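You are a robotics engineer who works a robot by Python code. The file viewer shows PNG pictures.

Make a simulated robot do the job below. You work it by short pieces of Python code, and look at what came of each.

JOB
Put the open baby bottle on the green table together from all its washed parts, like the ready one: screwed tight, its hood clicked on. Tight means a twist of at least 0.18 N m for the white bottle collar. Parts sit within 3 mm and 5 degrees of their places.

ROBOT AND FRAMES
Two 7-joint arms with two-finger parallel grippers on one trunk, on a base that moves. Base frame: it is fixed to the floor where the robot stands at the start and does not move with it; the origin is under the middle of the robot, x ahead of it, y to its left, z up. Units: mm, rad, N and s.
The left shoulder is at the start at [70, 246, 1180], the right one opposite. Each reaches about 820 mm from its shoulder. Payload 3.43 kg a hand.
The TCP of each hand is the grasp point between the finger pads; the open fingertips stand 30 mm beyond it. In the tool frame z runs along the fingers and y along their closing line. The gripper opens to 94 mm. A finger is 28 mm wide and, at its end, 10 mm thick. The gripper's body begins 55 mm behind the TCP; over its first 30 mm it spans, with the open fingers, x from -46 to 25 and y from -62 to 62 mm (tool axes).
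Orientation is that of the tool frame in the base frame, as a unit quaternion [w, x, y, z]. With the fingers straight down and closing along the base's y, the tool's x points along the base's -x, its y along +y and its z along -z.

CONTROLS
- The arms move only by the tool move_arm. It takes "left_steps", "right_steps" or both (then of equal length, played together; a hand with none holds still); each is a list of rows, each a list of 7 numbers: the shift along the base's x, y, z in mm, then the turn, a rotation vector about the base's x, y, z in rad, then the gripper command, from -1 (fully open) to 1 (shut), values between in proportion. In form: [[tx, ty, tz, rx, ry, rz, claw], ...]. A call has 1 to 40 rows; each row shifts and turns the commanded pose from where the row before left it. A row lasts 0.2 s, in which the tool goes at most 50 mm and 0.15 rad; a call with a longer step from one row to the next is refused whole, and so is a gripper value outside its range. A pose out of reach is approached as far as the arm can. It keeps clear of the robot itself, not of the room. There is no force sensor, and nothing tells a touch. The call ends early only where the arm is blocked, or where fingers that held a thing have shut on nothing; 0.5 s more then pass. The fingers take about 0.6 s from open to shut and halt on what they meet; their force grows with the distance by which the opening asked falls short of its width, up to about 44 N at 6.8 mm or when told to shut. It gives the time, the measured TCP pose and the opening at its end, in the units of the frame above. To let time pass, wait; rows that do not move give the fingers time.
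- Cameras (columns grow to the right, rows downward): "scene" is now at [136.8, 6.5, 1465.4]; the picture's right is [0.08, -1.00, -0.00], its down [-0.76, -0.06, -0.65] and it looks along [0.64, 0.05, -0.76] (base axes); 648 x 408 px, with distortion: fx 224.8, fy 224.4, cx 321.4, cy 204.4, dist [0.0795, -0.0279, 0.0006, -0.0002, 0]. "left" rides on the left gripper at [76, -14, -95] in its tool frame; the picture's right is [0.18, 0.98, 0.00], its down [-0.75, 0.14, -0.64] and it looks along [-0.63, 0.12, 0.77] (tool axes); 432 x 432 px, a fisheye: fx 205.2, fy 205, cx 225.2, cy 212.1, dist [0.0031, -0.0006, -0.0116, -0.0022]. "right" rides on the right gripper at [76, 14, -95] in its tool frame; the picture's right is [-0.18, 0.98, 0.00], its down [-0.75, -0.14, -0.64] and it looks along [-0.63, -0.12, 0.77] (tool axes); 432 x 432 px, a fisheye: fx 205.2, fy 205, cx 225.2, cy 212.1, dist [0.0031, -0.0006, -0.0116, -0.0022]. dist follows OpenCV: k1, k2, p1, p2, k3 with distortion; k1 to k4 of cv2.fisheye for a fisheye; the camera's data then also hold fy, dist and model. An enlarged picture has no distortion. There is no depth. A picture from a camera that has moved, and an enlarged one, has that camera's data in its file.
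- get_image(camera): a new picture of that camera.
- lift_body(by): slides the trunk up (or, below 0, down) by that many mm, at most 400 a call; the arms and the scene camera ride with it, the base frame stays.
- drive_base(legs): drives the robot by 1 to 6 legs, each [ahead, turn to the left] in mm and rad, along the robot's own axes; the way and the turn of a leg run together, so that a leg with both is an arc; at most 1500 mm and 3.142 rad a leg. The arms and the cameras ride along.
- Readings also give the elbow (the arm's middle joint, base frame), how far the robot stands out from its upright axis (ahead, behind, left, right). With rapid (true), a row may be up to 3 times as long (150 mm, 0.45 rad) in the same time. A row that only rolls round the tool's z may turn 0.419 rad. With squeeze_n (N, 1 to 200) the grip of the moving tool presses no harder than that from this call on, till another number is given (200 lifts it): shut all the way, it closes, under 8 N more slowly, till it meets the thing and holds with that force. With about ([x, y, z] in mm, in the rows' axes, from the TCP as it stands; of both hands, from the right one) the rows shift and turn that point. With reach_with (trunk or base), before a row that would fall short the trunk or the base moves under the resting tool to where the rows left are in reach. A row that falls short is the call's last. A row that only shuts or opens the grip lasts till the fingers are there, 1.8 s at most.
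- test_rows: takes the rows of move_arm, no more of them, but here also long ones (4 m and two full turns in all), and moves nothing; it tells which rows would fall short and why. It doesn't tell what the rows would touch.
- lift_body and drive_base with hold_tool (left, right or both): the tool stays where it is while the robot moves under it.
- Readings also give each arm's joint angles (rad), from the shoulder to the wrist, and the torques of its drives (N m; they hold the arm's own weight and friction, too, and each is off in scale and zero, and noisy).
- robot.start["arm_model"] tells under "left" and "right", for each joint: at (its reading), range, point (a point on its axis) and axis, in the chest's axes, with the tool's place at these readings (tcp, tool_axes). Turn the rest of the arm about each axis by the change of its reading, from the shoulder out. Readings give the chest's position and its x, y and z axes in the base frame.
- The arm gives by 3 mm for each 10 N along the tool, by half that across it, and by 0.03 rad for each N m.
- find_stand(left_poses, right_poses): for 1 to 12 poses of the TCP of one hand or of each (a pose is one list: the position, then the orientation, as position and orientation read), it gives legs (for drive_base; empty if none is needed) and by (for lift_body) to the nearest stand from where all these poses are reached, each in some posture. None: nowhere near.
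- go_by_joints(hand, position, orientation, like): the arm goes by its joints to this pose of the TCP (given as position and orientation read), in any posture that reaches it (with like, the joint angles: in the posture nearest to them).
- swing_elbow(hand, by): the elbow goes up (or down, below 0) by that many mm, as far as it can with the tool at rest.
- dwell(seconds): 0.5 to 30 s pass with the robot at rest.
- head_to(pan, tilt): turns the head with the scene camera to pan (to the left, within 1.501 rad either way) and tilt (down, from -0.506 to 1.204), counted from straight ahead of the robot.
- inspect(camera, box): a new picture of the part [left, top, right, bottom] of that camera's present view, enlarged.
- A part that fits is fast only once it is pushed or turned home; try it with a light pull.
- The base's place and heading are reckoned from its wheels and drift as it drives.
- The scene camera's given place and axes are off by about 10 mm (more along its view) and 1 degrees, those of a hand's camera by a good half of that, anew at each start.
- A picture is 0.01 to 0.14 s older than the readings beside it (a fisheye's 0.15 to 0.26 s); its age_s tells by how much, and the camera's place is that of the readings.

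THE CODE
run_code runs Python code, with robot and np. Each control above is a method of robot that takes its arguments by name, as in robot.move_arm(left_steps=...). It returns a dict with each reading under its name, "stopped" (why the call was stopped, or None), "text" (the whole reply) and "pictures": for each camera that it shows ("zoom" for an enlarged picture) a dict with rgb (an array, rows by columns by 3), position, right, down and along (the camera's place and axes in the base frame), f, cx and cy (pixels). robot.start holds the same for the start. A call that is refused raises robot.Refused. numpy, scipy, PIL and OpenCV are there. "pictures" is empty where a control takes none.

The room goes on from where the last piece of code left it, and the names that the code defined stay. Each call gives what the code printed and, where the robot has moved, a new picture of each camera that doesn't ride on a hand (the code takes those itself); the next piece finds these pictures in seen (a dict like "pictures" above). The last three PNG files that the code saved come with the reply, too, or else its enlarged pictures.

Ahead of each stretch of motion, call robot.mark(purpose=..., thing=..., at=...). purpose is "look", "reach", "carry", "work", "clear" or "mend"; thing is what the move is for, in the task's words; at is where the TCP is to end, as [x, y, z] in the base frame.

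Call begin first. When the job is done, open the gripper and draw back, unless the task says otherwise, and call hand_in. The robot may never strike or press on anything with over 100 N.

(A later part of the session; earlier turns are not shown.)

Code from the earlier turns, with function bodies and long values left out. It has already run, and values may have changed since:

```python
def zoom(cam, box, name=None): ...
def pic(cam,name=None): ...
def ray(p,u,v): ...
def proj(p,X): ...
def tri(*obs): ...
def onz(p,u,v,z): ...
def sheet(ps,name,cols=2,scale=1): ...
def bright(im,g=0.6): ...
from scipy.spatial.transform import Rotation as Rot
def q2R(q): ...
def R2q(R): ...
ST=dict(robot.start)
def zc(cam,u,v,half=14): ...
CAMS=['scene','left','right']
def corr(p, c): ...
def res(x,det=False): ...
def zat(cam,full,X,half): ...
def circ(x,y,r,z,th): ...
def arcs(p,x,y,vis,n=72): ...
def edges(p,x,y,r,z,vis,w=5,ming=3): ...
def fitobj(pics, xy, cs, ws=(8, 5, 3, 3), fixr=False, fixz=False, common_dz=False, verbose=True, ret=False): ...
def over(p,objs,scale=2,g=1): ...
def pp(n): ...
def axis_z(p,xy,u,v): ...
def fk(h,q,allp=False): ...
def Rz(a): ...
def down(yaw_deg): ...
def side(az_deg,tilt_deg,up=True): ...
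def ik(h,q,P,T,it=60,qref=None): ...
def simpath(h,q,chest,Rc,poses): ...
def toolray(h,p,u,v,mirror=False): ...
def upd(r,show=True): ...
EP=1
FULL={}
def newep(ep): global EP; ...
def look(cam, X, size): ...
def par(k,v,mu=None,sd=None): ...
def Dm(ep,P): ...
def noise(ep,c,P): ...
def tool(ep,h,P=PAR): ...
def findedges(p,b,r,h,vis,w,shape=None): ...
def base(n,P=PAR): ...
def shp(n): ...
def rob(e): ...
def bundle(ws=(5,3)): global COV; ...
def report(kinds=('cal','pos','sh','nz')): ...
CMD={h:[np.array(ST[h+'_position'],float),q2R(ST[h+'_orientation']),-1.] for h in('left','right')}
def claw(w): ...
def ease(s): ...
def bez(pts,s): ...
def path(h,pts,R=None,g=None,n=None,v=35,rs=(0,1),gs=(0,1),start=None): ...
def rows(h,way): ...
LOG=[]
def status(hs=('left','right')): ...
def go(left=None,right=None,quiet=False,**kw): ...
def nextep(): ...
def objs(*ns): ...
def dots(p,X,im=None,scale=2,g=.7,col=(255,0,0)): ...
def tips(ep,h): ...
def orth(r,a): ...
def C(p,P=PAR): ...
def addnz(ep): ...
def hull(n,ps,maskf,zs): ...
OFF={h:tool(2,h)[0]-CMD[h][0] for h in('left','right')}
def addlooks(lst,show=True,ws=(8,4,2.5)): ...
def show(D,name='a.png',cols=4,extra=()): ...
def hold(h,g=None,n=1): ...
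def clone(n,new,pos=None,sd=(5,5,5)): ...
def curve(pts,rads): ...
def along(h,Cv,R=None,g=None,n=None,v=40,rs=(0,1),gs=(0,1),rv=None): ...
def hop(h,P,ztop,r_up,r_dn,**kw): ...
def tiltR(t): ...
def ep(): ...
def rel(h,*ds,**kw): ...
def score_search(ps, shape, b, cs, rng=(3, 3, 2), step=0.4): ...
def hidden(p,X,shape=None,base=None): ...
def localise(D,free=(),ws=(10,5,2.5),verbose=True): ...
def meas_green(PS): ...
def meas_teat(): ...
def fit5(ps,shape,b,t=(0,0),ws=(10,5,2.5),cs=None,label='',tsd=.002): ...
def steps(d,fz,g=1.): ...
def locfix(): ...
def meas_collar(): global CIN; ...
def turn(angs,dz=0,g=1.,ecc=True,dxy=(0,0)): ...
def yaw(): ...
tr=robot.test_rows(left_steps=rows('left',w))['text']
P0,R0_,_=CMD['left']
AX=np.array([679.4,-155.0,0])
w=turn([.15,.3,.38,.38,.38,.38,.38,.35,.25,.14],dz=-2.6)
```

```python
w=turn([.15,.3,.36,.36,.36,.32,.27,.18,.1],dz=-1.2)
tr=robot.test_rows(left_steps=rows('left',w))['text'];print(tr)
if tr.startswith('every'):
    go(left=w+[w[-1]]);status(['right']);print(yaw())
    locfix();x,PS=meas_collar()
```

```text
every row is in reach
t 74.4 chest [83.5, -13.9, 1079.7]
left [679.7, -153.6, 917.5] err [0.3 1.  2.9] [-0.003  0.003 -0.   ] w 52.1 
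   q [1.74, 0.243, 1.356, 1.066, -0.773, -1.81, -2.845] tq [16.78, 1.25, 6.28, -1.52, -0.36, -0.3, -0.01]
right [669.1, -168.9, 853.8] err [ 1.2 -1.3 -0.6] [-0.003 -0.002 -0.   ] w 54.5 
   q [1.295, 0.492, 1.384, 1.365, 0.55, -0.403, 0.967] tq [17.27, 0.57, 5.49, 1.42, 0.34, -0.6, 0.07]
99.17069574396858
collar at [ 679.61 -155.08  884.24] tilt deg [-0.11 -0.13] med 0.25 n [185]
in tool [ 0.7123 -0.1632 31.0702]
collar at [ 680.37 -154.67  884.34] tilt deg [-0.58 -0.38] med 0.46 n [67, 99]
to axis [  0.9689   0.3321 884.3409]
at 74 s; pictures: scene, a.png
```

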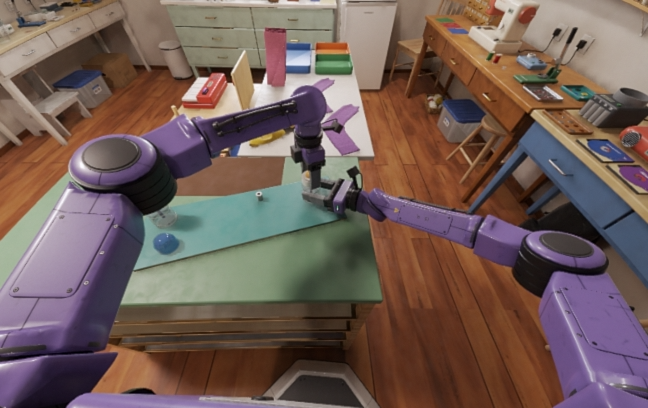

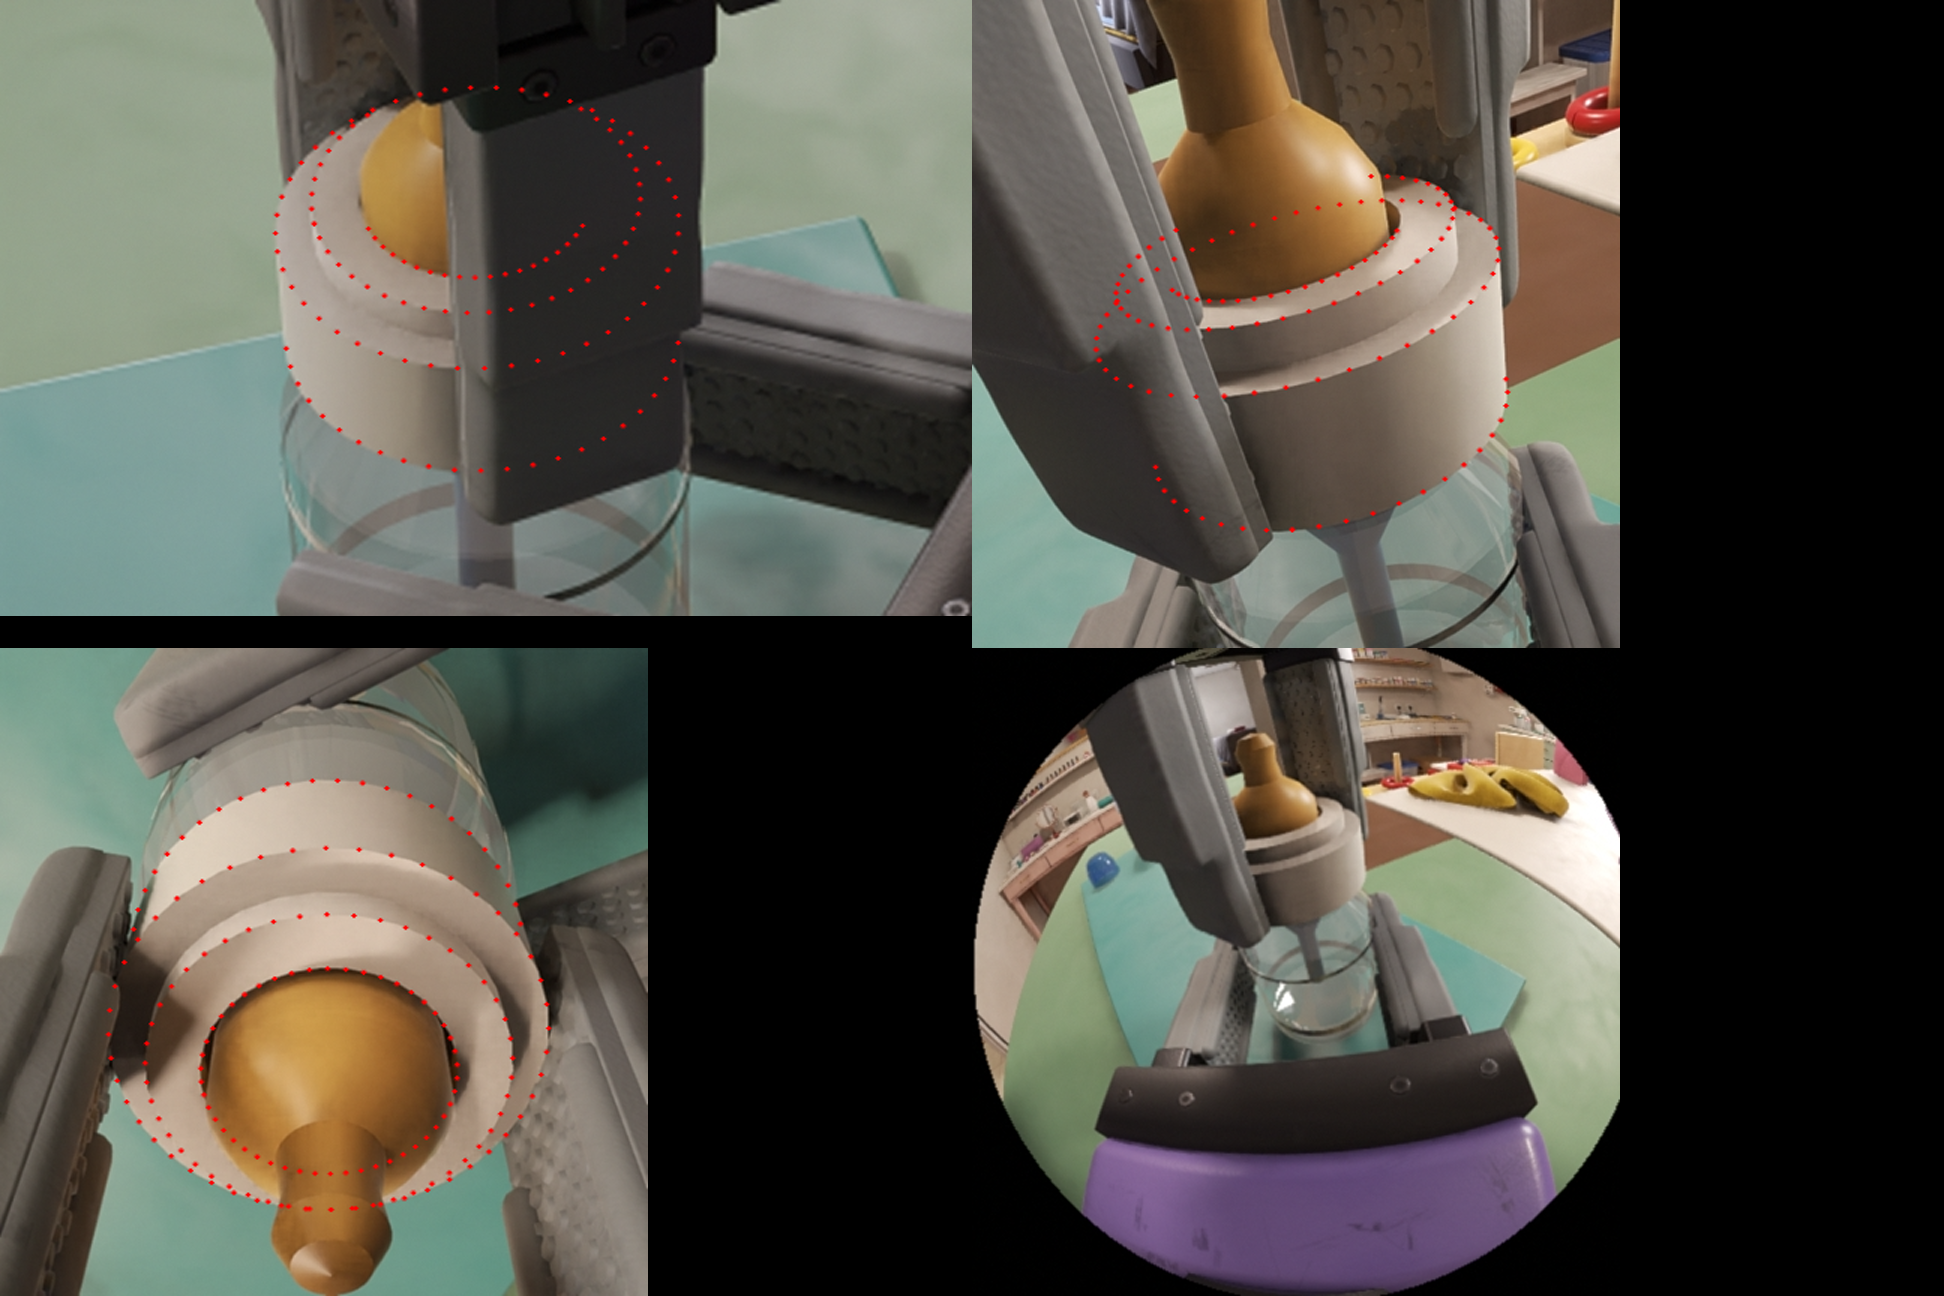

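```python
P0,R0_,_=CMD['left']
go(left=[[P0,R0_,claw(66)]],quiet=True);print(ST['left_gripper_width'],ST['left_joint torques'])
w=turn([-.15,-.3]+[-.4]*7+[-.3,-.17,-.08],g=claw(66),dz=.8)
go(left=w);print(yaw())
go(left=hold('left',1.),squeeze_n=16);status(['right'])
print([s['left_joint torques'][6] for s in LOG])
```

```text
66.0 [17.49, 0.39, 7.09, -2.02, -0.11, 0.12, 0.04]
t 78.2 chest [83.7, -14.1, 1080.2]
left [680.9, -154.3, 916.5] err [0.6 1.4 1.1] [ 0.001 -0.003  0.   ] w 66.0 
   q [2.101, -0.003, 0.613, 1.061, -0.161, -1.41, 0.564] tq [17.61, 3.09, 3.51, -5.94, -0.1, -0.04, 0.04]
-43.07081349257249
t 80.0 chest [83.8, -13.8, 1080.1]
left [680.6, -155.1, 915.8] err [0.3 0.6 0.4] [-0.002  0.001  0.003] w 51.6 
   q [2.101, -0.003, 0.613, 1.061, -0.157, -1.408, 0.564] tq [18.19, 3.92, 2.75, -6.39, -0.49, -0.22, 0.04]
right [668.9, -167.2, 853.2] err [ 1.   0.4 -1.2] [ 0.    -0.002  0.   ] w 54.5 
   q [1.295, 0.49, 1.381, 1.365, 0.55, -0.403, 0.97] tq [17.18, 0.03, 4.93, 1.15, 0.23, -0.37, 0.08]
[0.02, 0.03, 0.04, 0.03, 0.15, 0.04, 0.06, -0.01, 0.02, 0.03, 0.1, 0.13, 0.05, 0.06, 0.09, 0.06, 0.01, 0.08, 0.08, 0.13, 0.0, 0.14, 0.03, 0.08, 0.02, -0.01, 0.07, 0.04, 0.03, -0.03, 0.01, 0.06, 0.05, 0.05, -0.01, 0.04, 0.04, 0.04]
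at 80 s; pictures: scene
```

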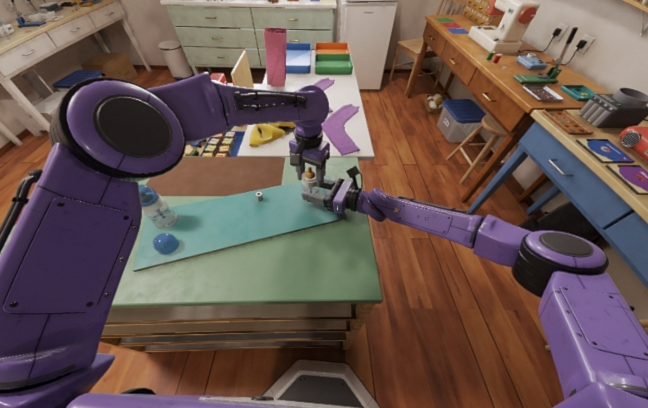

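```python
def twist():
    e=Rot.from_matrix(q2R(ST['left_orientation'])@CMD['left'][1].T).as_rotvec()[2]
    return .05-ST['left_joint torques'][6],e
tq=0
for k in range(8):
    a=.28 if tq<.12 else .12
    r=go(left=turn([a/2,a/2],dz=-a*.5),quiet=True);tq,lag=twist()
    print(round(yaw(),1),'twist',round(tq,2),'lag',round(lag,4),'w',ST['left_gripper_width'],ST['left_position'],ST['right_joint torques'])
    if tq>.3 or r['stopped']: break
locfix();x,PS=meas_collar()
```

```text
-59.1 twist 0.01 lag 0.0008 w 51.4 [680.5, -155.5, 915.5] [16.65, 0.23, 5.15, 1.4, 0.24, -0.63, 0.04]
-75.0 twist 0.04 lag 0.0021 w 51.4 [681.3, -154.7, 914.2] [16.57, -0.13, 5.68, 0.57, 0.41, -0.22, 0.04]
-91.3 twist 0.1 lag -0.0015 w 51.4 [681.4, -154.6, 914.1] [16.95, 1.31, 5.44, 0.86, 0.43, -0.26, 0.0]
-106.2 twist 0.5 lag 0.0189 w 51.6 [681.4, -154.3, 914.0] [16.68, 0.47, 5.74, 1.21, 0.23, -0.54, 0.04]
collar at [ 679.61 -155.95  885.3 ] tilt deg [-0.1  -0.07] med 0.25 n [171]
in tool [-0.1147 -0.0141 30.2541]
collar at [ 679.47 -155.33  884.67] tilt deg [-0.08 -0.05] med 0.28 n [62, 140]
to axis [  0.0704  -0.3274 884.6693]
at 84 s; pictures: scene, a.png
```

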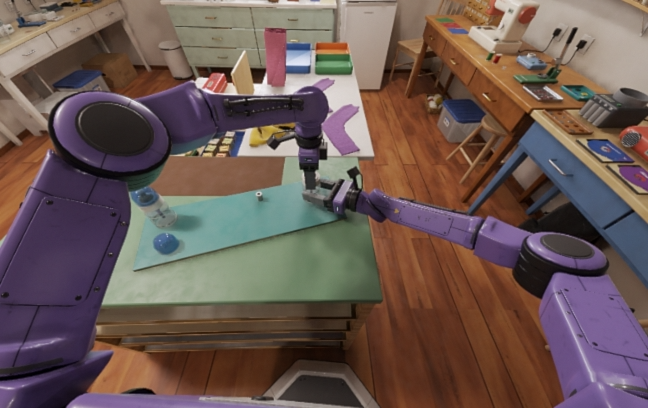

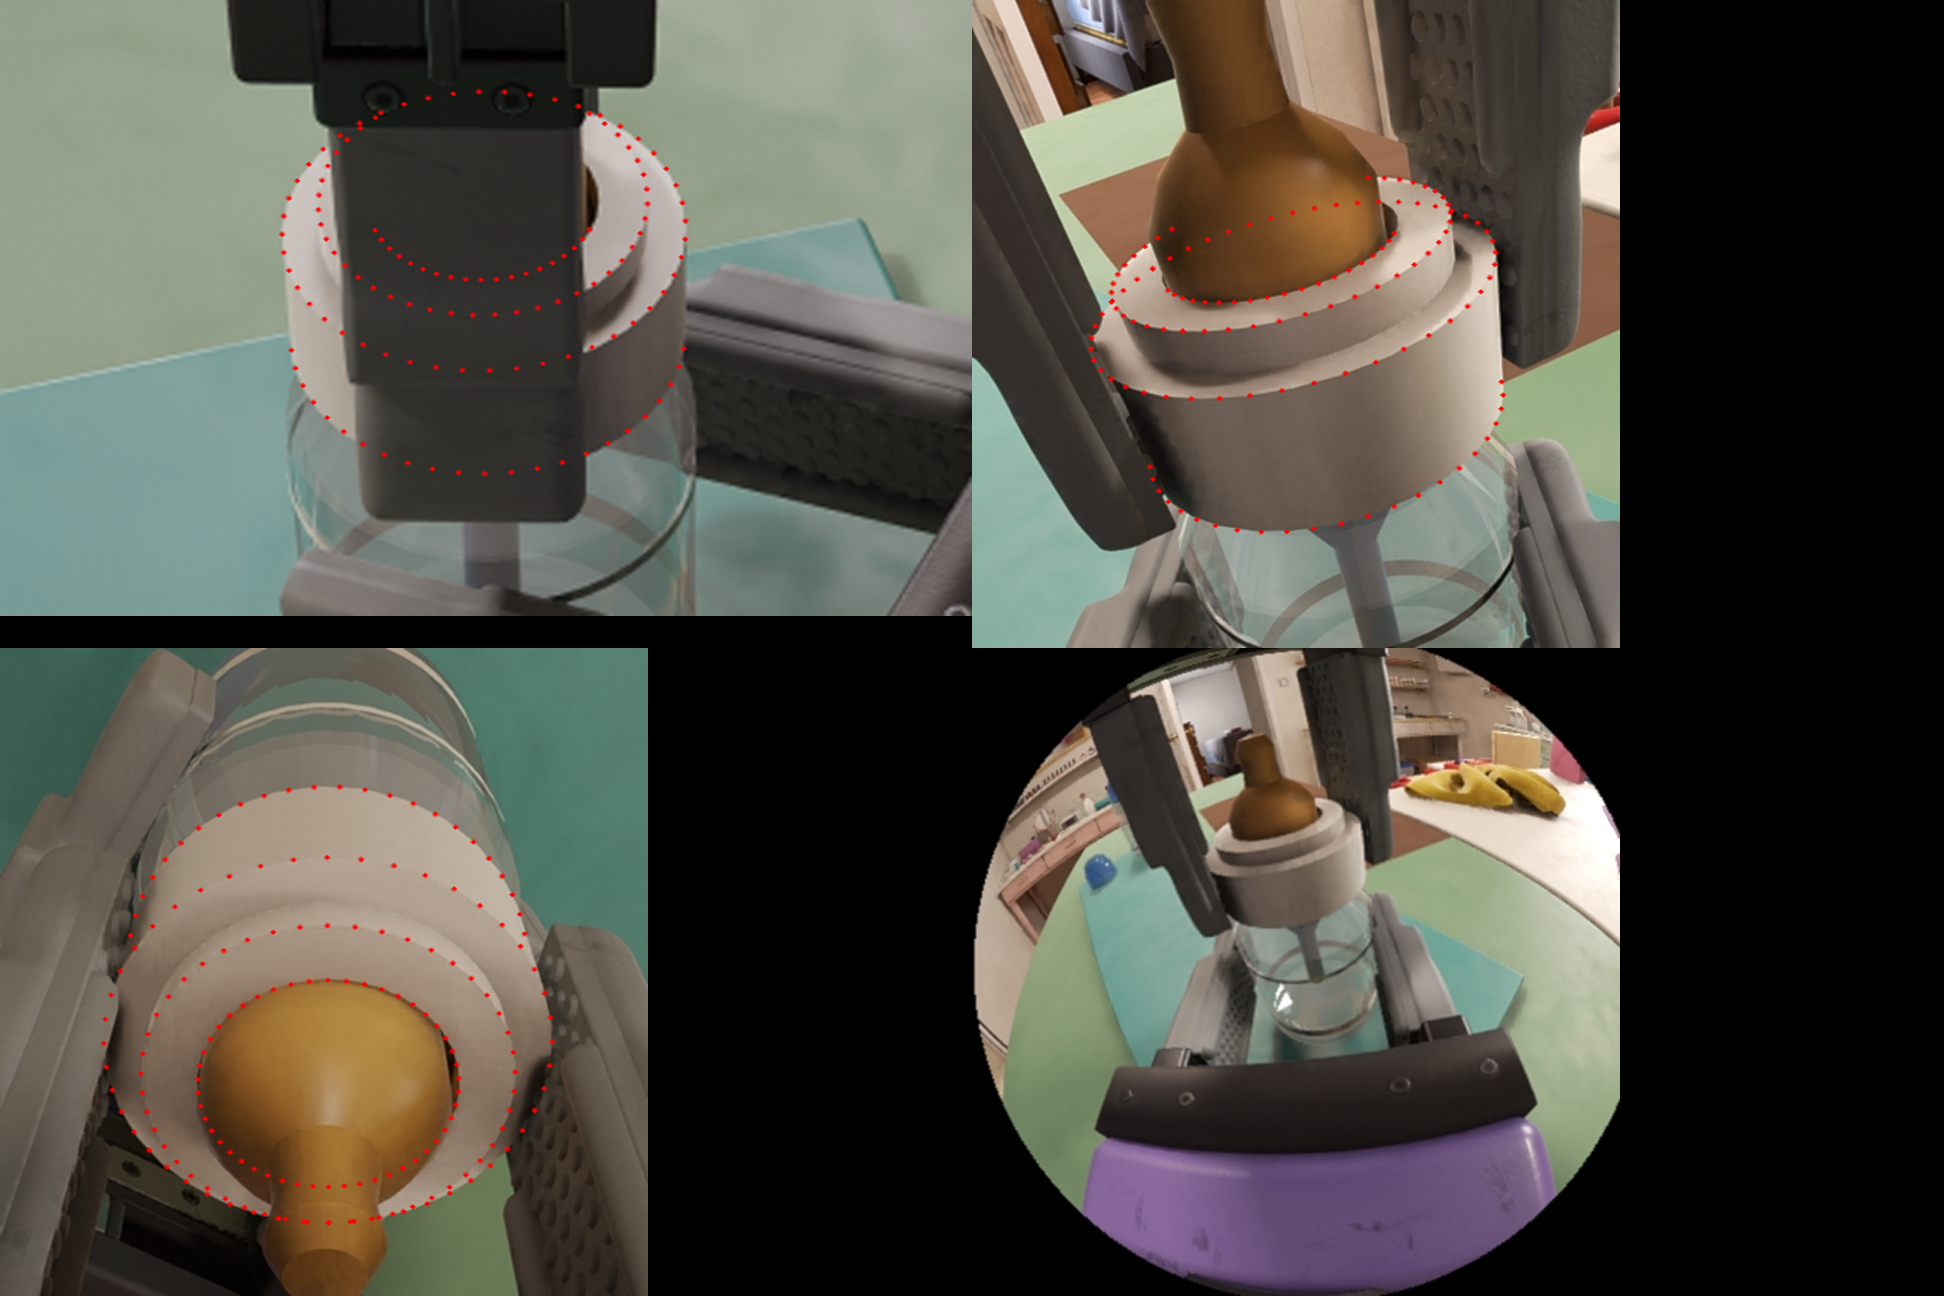

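```python
COL=x[:3].copy()
robot.mark(purpose='clear',thing='white bottle collar',at=CMD['left'][0].tolist())
go(left=hold('left',claw(70)),quiet=True)
GL=base('hood')+[0,0,30+5.5]
w=hop('left',GL-[-.3,.7,.7],992,18,90,R=down(9),rs=(.12,.75),n=32)
def clearance(way,c=(699,262.8),top=953,rad=28):
    pts=np.array([[x,y,z] for x in np.linspace(-46,25,8) for y in np.linspace(-62,62,13) for z in(-55,-100)]+[[x,y,z] for x in(-15,15) for y in(-55,55) for z in(0,30)]+[[x,y,z] for x in(60,110) for y in(-35,10) for z in(-73,-110)])
    out=[]
    for p,R,_ in way:
        X=p+pts@R.T;out.append(round(float(np.hypot(np.maximum(np.hypot(X[:,0]-c[0],X[:,1]-c[1])-rad,0),np.maximum(X[:,2]-top,0)).min())))
    return out
cl=clearance(w);print(cl);print([(p[2].round(),np.hypot(*(p-AX)[:2]).round()) for p,_,_ in w][:12])
tr=robot.test_rows(left_steps=rows('left',w))['text'];print(tr,max(np.linalg.norm(r_[3:6]) for r_ in rows('left',w)))
if min(cl)>10 and tr.startswith('every'):
    robot.mark(purpose='reach',thing='hood',at=GL.tolist())
    go(left=w+[w[-1]])
    OFF['left']=np.array([-.3,.7,.7])
    ep();clone('collar','collar#b',COL,(1,1,1))
    D=addlooks([('left','hood',15,42),('right','hood',15,45),('right','collar#b',15,42),('scene','collar#b',15,42),('scene','peg',13,25)]);localise(D,free=['collar#b'],ws=(8,4,2))
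    t,R=tool(EP,'left');print('hood in tool',R.T@(base('hood')-t))
    show(D,cols=3,extra=[FULL['left']])
```

```text
[278, 279, 280, 282, 286, 290, 289, 276, 258, 241, 226, 215, 207, 177, 148, 123, 100, 77, 56, 43, 39, 44, 52, 38, 22, 15, 15, 15, 15, 15, 15, 15]
[(np.float64(916.0), np.float64(1.0)), (np.float64(921.0), np.float64(1.0)), (np.float64(929.0), np.float64(1.0)), (np.float64(939.0), np.float64(1.0)), (np.float64(952.0), np.float64(1.0)), (np.float64(968.0), np.float64(1.0)), (np.float64(980.0), np.float64(7.0)), (np.float64(985.0), np.float64(26.0)), (np.float64(987.0), np.float64(46.0)), (np.float64(989.0), np.float64(69.0)), (np.float64(990.0), np.float64(92.0)), (np.float64(991.0), np.float64(117.0))]
every row is in reach 0.15058259892656167
t 91.0 chest [83.7, -13.7, 1079.6]
left [610.5, 249.0, 845.1] err [-0.9  2.1  0.5] [ 0.    -0.002 -0.003] w 69.5 
   q [2.717, 0.513, -0.316, 2.014, -0.361, -0.707, 0.618] tq [10.03, -5.95, 1.71, -4.03, -0.14, 0.16, 0.04]
   left hood 31 0.26;   right hood 22 0.26;   right collar#b 177 0.2;   scene collar#b 202 0.25;   scene peg 67 0.19;
left true [610.65 248.1  844.65] true-cmd [-0.74  1.21  0.09] [ 0.0001 -0.002  -0.0029]
right true [ 668.61 -167.31  852.71] true-cmd [ 0.73  0.32 -1.71] [ 0.0013 -0.0029 -0.0006]
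collar#b [ 679.06 -154.76  884.48]
hood in tool [-0.2908 -0.5638 34.8914]
at 91 s; pictures: scene, a.png
```

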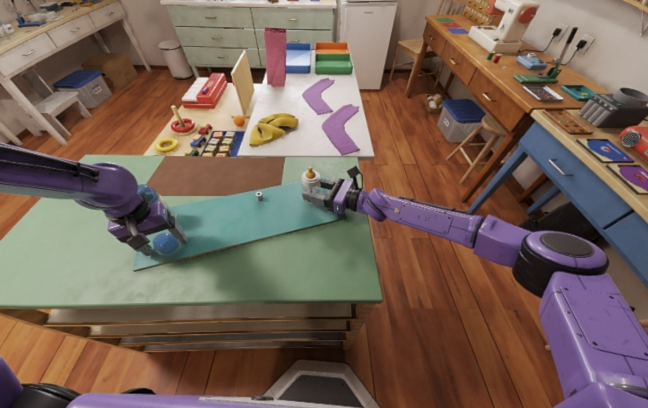

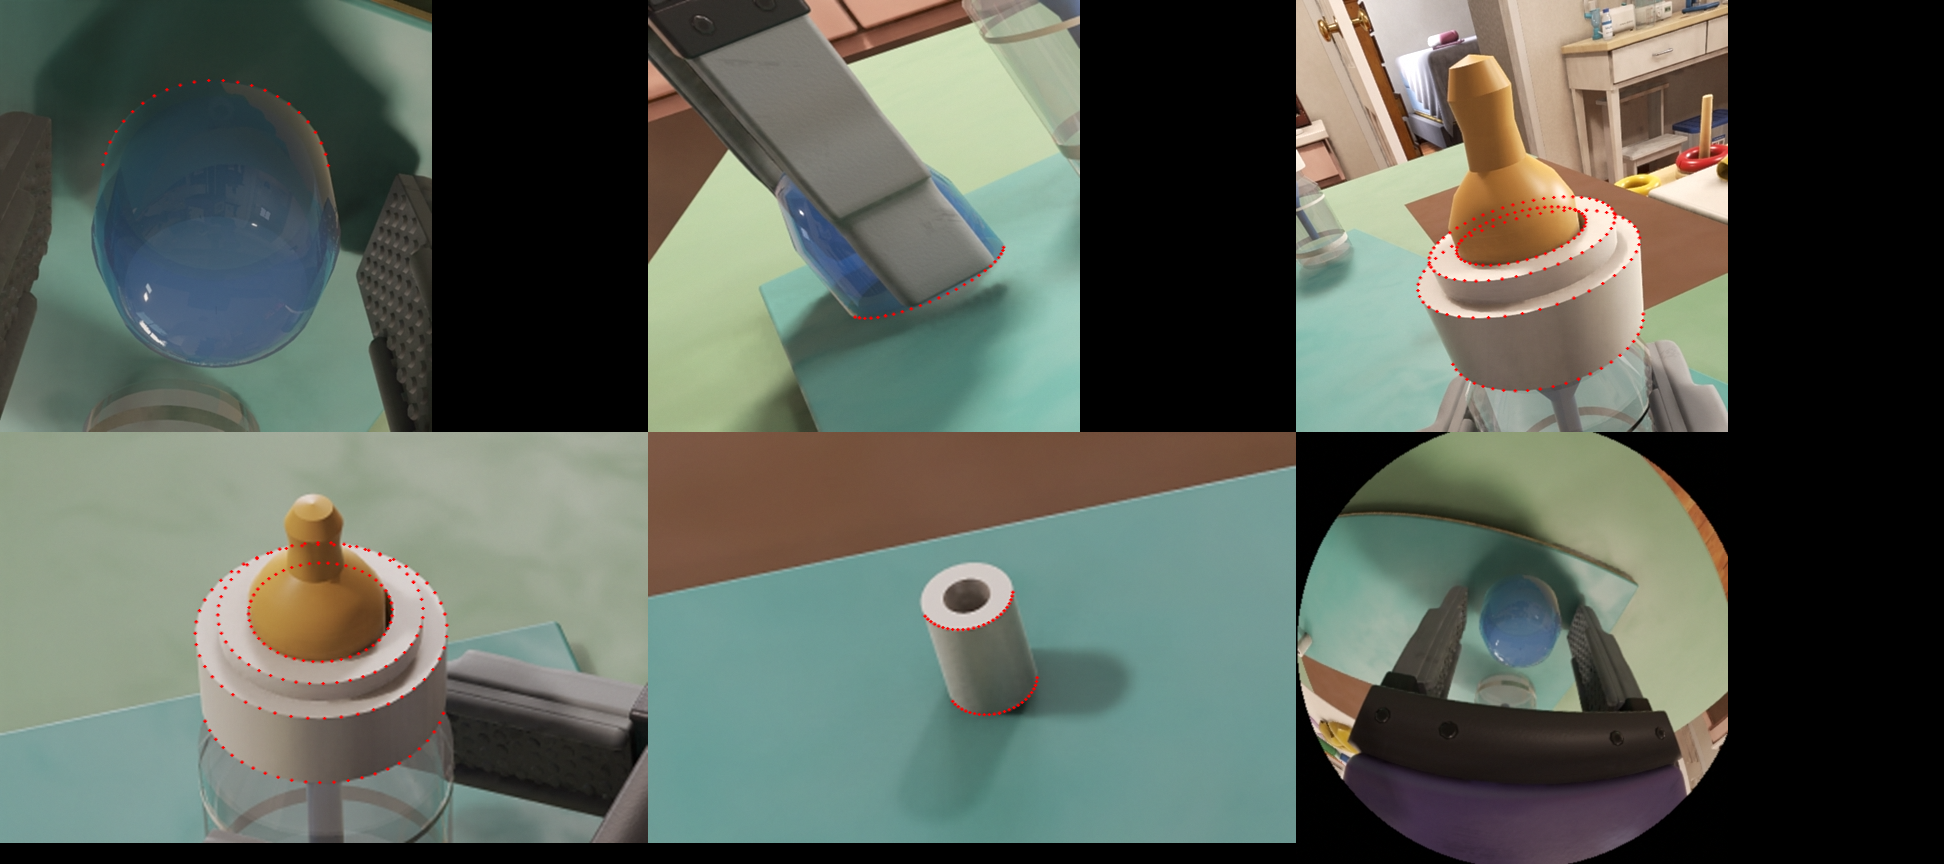

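```python
COL=base('collar#b').copy();RT=tool(EP,'right')
go(left=hold('left',1.),squeeze_n=24)
ep();t,R=tool(EP,'left');p=look('left',base('hood')+[0,0,15],42)
HCS=[[25.4,0,[(-78,78)]]]
b=score_search([p],'hood',t+R@[-.3,0,34.9],HCS,rng=(1.6,1.6,.4))
x,ims=fit5([p],'hood',b,cs=HCS,ws=(3,2));print('in tool',R.T@(b-t),R.T@(x[:3]-t));HP0=p
HIN=np.array([-.3,-.05,34.9])
P=COL+[0,0,24+3.5]-down(40)@HIN
w=hop('left',P-[-.2,.5,.8],1002,70,20,R=down(40),rs=(.38,.75),v=42)
cl=clearance(w);print(cl);print([(p[2].round(),np.hypot(*(p-AX)[:2]).round()) for p,_,_ in w][-9:])
if 46<ST['left_gripper_width']<52 and min(cl)>10:
    robot.mark(purpose='carry',thing='hood',at=(COL+[0,0,19+34.9]).tolist())
    go(left=w+[w[-1]]*2)
    ep();D=addlooks([('scene','peg',13,25)]);localise(D,ws=(8,4,2),verbose=False)
    PS={c:look(c,COL+[0,0,25],40) for c in CAMS}
    t,R=tool(EP,'left');b=t+R@HIN;print(b)
    sheet([over(C(PS[c]),objs('collar#b')+[(b[:2],[[25.4,b[2],'near']])],1) for c in('scene','right','left')]+ims,'a.png',2,1.5)
```

```text
t 92.2 chest [83.7, -13.7, 1079.6]
left [612.0, 248.4, 844.8] err [0.6 1.5 0.2] [-0.002 -0.     0.003] w 49.9 
   q [2.714, 0.51, -0.314, 2.012, -0.358, -0.707, 0.621] tq [10.73, -5.9, 1.49, -4.32, -0.06, 0.0, 0.01]
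hood at [611.15 247.34 811.86] tilt deg [-0. -0.] med 0.22 n [31]
in tool [-0.2999 -0.0008 34.5   ] [-0.0138 -0.1954 33.4081]
[15, 15, 15, 15, 31, 59, 48, 47, 65, 94, 128, 165, 203, 235, 264, 291, 314, 324, 320, 318, 318]
[(np.float64(1001.0), np.float64(143.0)), (np.float64(1000.0), np.float64(106.0)), (np.float64(999.0), np.float64(72.0)), (np.float64(996.0), np.float64(40.0)), (np.float64(991.0), np.float64(14.0)), (np.float64(977.0), np.float64(1.0)), (np.float64(960.0), np.float64(1.0)), (np.float64(950.0), np.float64(1.0)), (np.float64(946.0), np.float64(1.0))]
t 96.9 chest [83.1, -14.4, 1079.4]
left [676.5, -154.4, 946.7] err [-2.5  1.   0.6] [ 0.001 -0.004  0.004] w 49.9 
   q [2.272, -0.244, 0.22, 1.072, 0.375, -1.388, 1.77] tq [16.28, 4.87, -0.65, -7.22, 0.01, -0.03, 0.0]
[ 679.0862 -154.5062  911.8822]
at 97 s; pictures: scene, a.png
```

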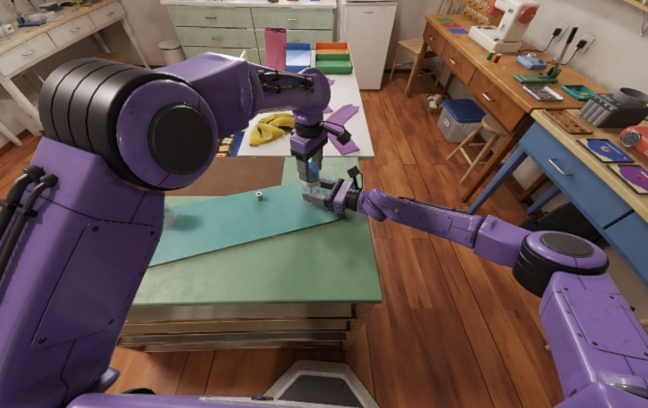

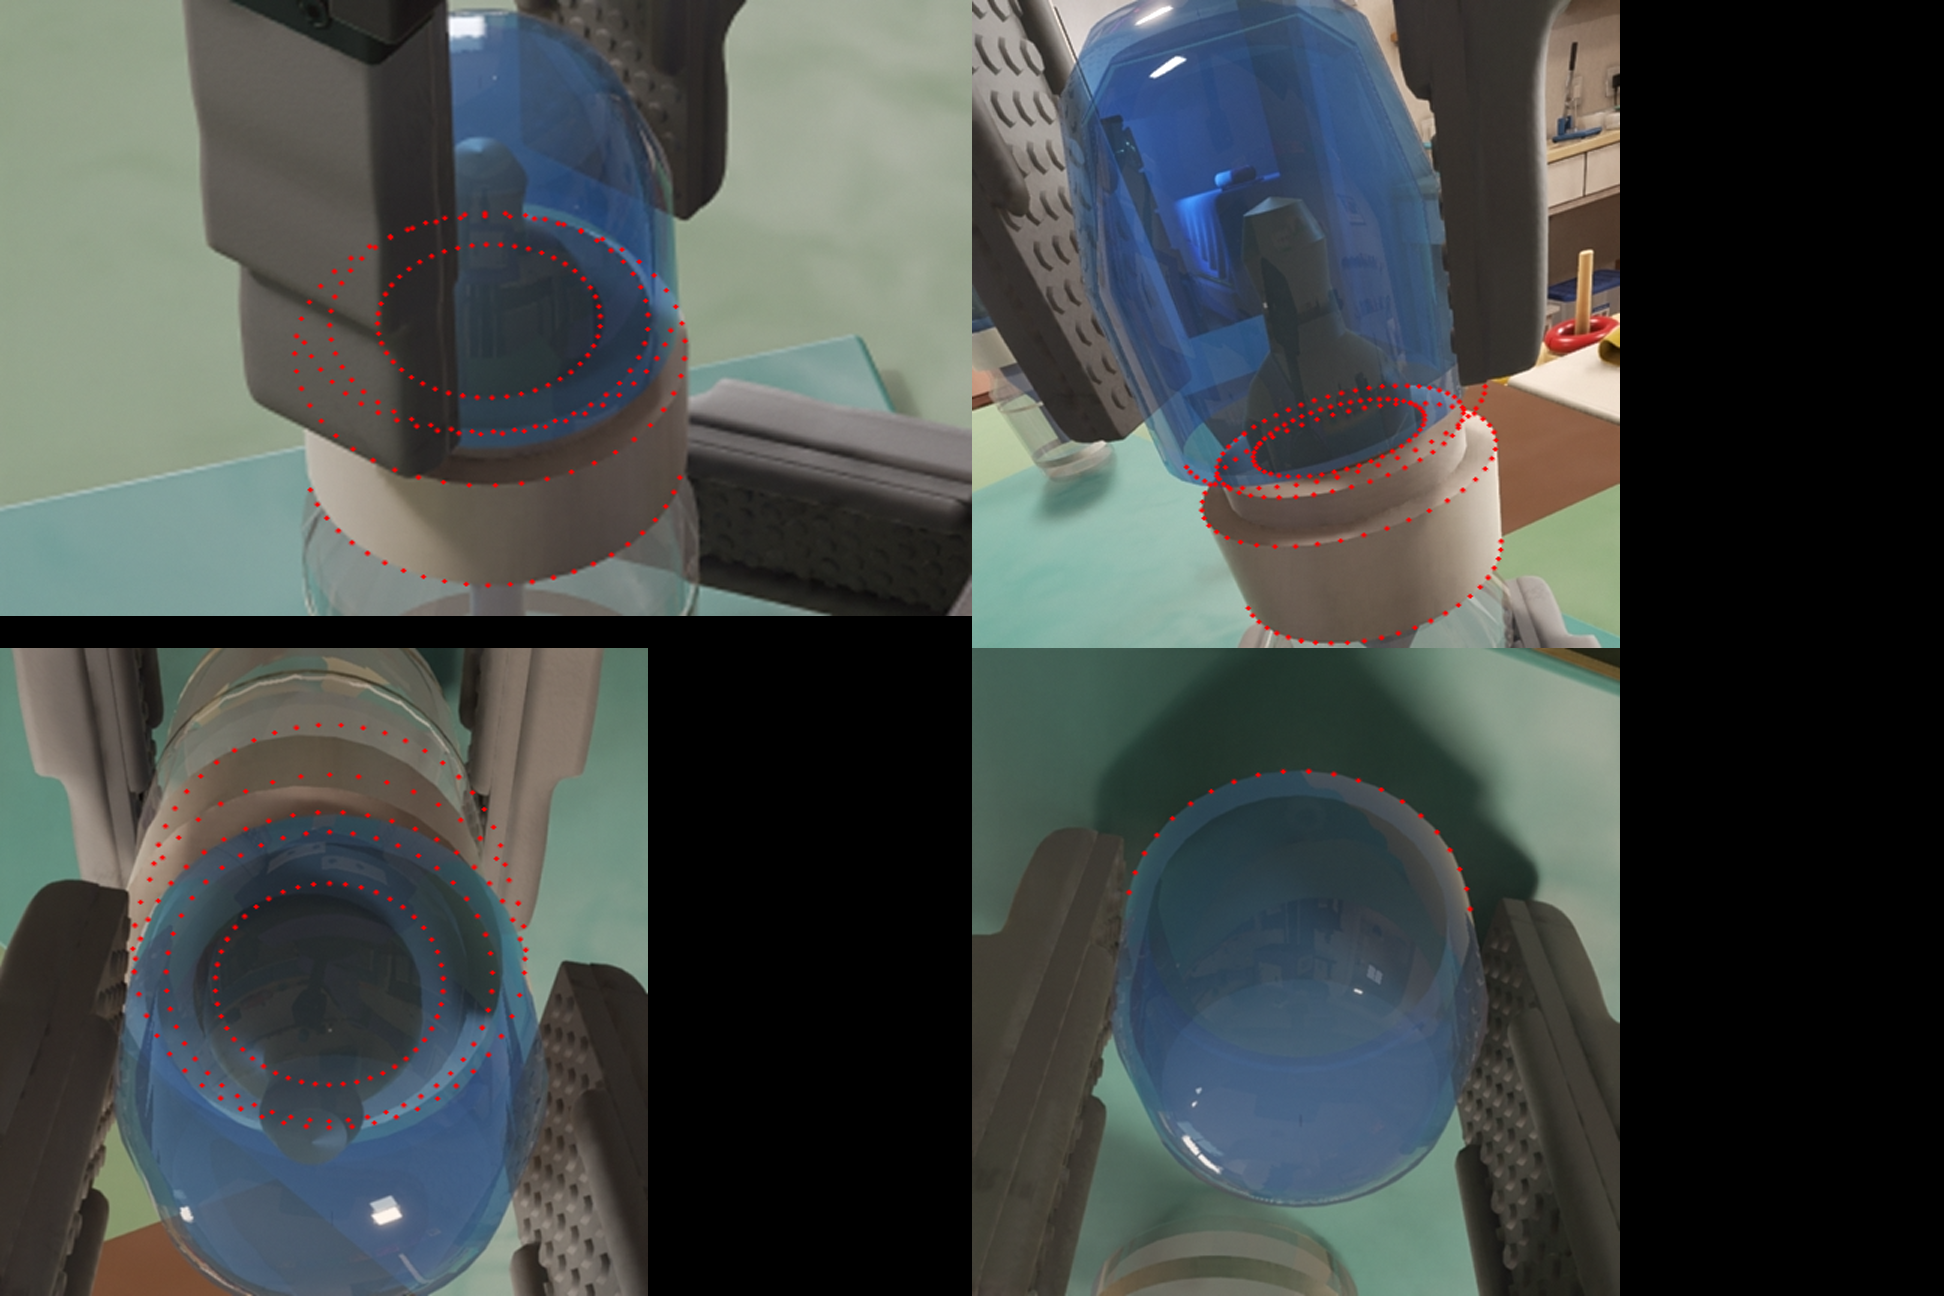

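```python
CCS=[[15.05,24,'all'],[21.48,24,'all'],[26.49,19,'all'],[26.47,0,'near']]
def meas_hood(PS,rng=(4,4,2.4)):
    global HIN
    t,R=tool(EP,'left')
    xh,imh=fit5([PS['left']],'hood',t+R@HIN,cs=HCS,ws=(3,2));print('hood in tool',R.T@(xh[:3]-t))
    b=score_search([PS['left']],'collar',COL,CCS,rng=rng);xc,imc=fit5([PS['left']],'collar',b,cs=CCS,ws=(3,2));print('left cam: hood to seat',t+R@HIN-xc[:3]-[0,0,19])
    b=score_search([PS['scene'],PS['right']],'hood',t+R@HIN-xc[:3]+COL,[[25.4,0,[(-88,88)]]],rng=(2,2,2))
    x,ims=fit5([PS['scene'],PS['right']],'hood',b,cs=[[25.4,0,[(-88,88)]]],ws=(3,2));print('scene+right: hood to seat',x[:3]-COL-[0,0,19])
    sheet(ims+imc+[PS['right']],'a.png',2,1.5)
meas_hood(PS)
```

```text
hood at [ 679.22 -154.38  912.17] tilt deg [0. 0.] med 0.24 n [31]
hood in tool [-0.4837 -0.0348 34.6128]
collar at [ 682.18 -155.64  884.66] tilt deg [ 0.  -0.1] med 0.25 n [175]
left cam: hood to seat [-3.097   1.1357  8.222 ]
hood at [ 675.28 -153.92  913.1 ] tilt deg [-0.   -0.01] med 0.23 n [20, 17]
scene+right: hood to seat [-3.7733  0.8332  9.6177]
at 97 s; pictures: a.png
```

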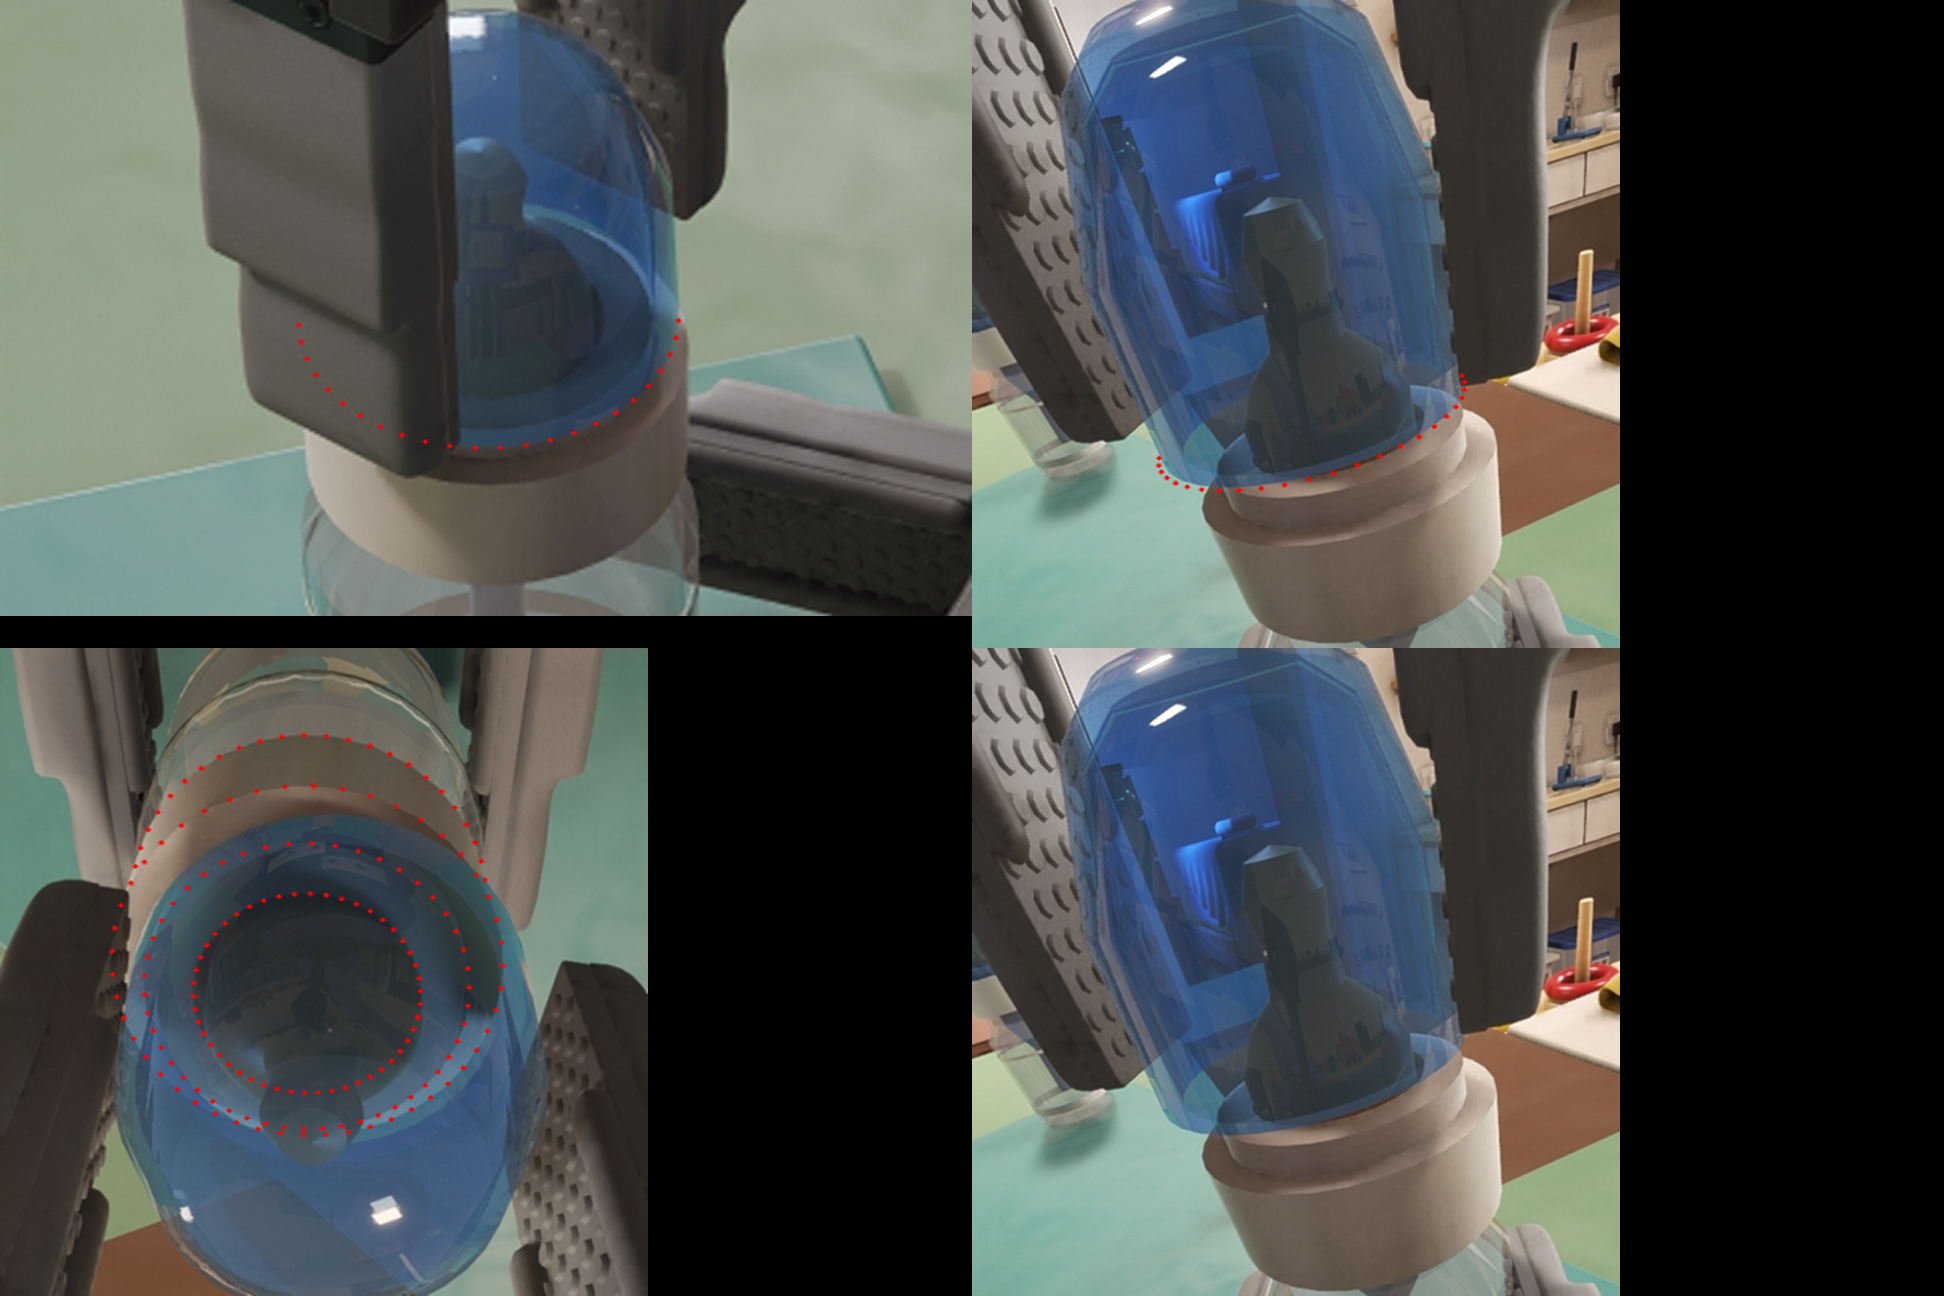

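```python
HIN=np.array([-.45,-.04,34.7])
go(left=steps([2.0,-1.0],[(.5,-.6),(1,-1.8),(1,-2.8),(1,-2.8),(1,-2.8)]))
def mh():
    ep();D=addlooks([('scene','peg',13,25)]);localise(D,ws=(8,4,2),verbose=False)
    PS={c:look(c,COL+[0,0,25],40) for c in CAMS};meas_hood(PS);return PS
PS=mh()
```

```text
t 98.0 chest [83.1, -14.4, 1079.4]
left [679.7, -157.0, 942.8] err [-1.3 -0.6 -0.5] [-0.001 -0.004  0.004] w 49.9 
   q [2.248, -0.246, 0.215, 1.042, 0.377, -1.398, 1.773] tq [16.98, 4.01, -0.44, -6.68, -0.04, 0.15, 0.04]
hood at [ 680.92 -155.81  910.77] tilt deg [-0. -0.] med 0.24 n [30]
hood in tool [-0.0084 -0.1107 33.2088]
collar at [ 680.39 -154.52  885.21] tilt deg [-0.   -0.05] med 0.26 n [182]
left cam: hood to seat [ 0.8227 -0.9452  5.0718]
hood at [ 679.46 -156.13  909.61] tilt deg [-0.02 -0.02] med 0.26 n [20, 34]
scene+right: hood to seat [ 0.4068 -1.3765  6.1271]
at 98 s; pictures: scene, a.png
```

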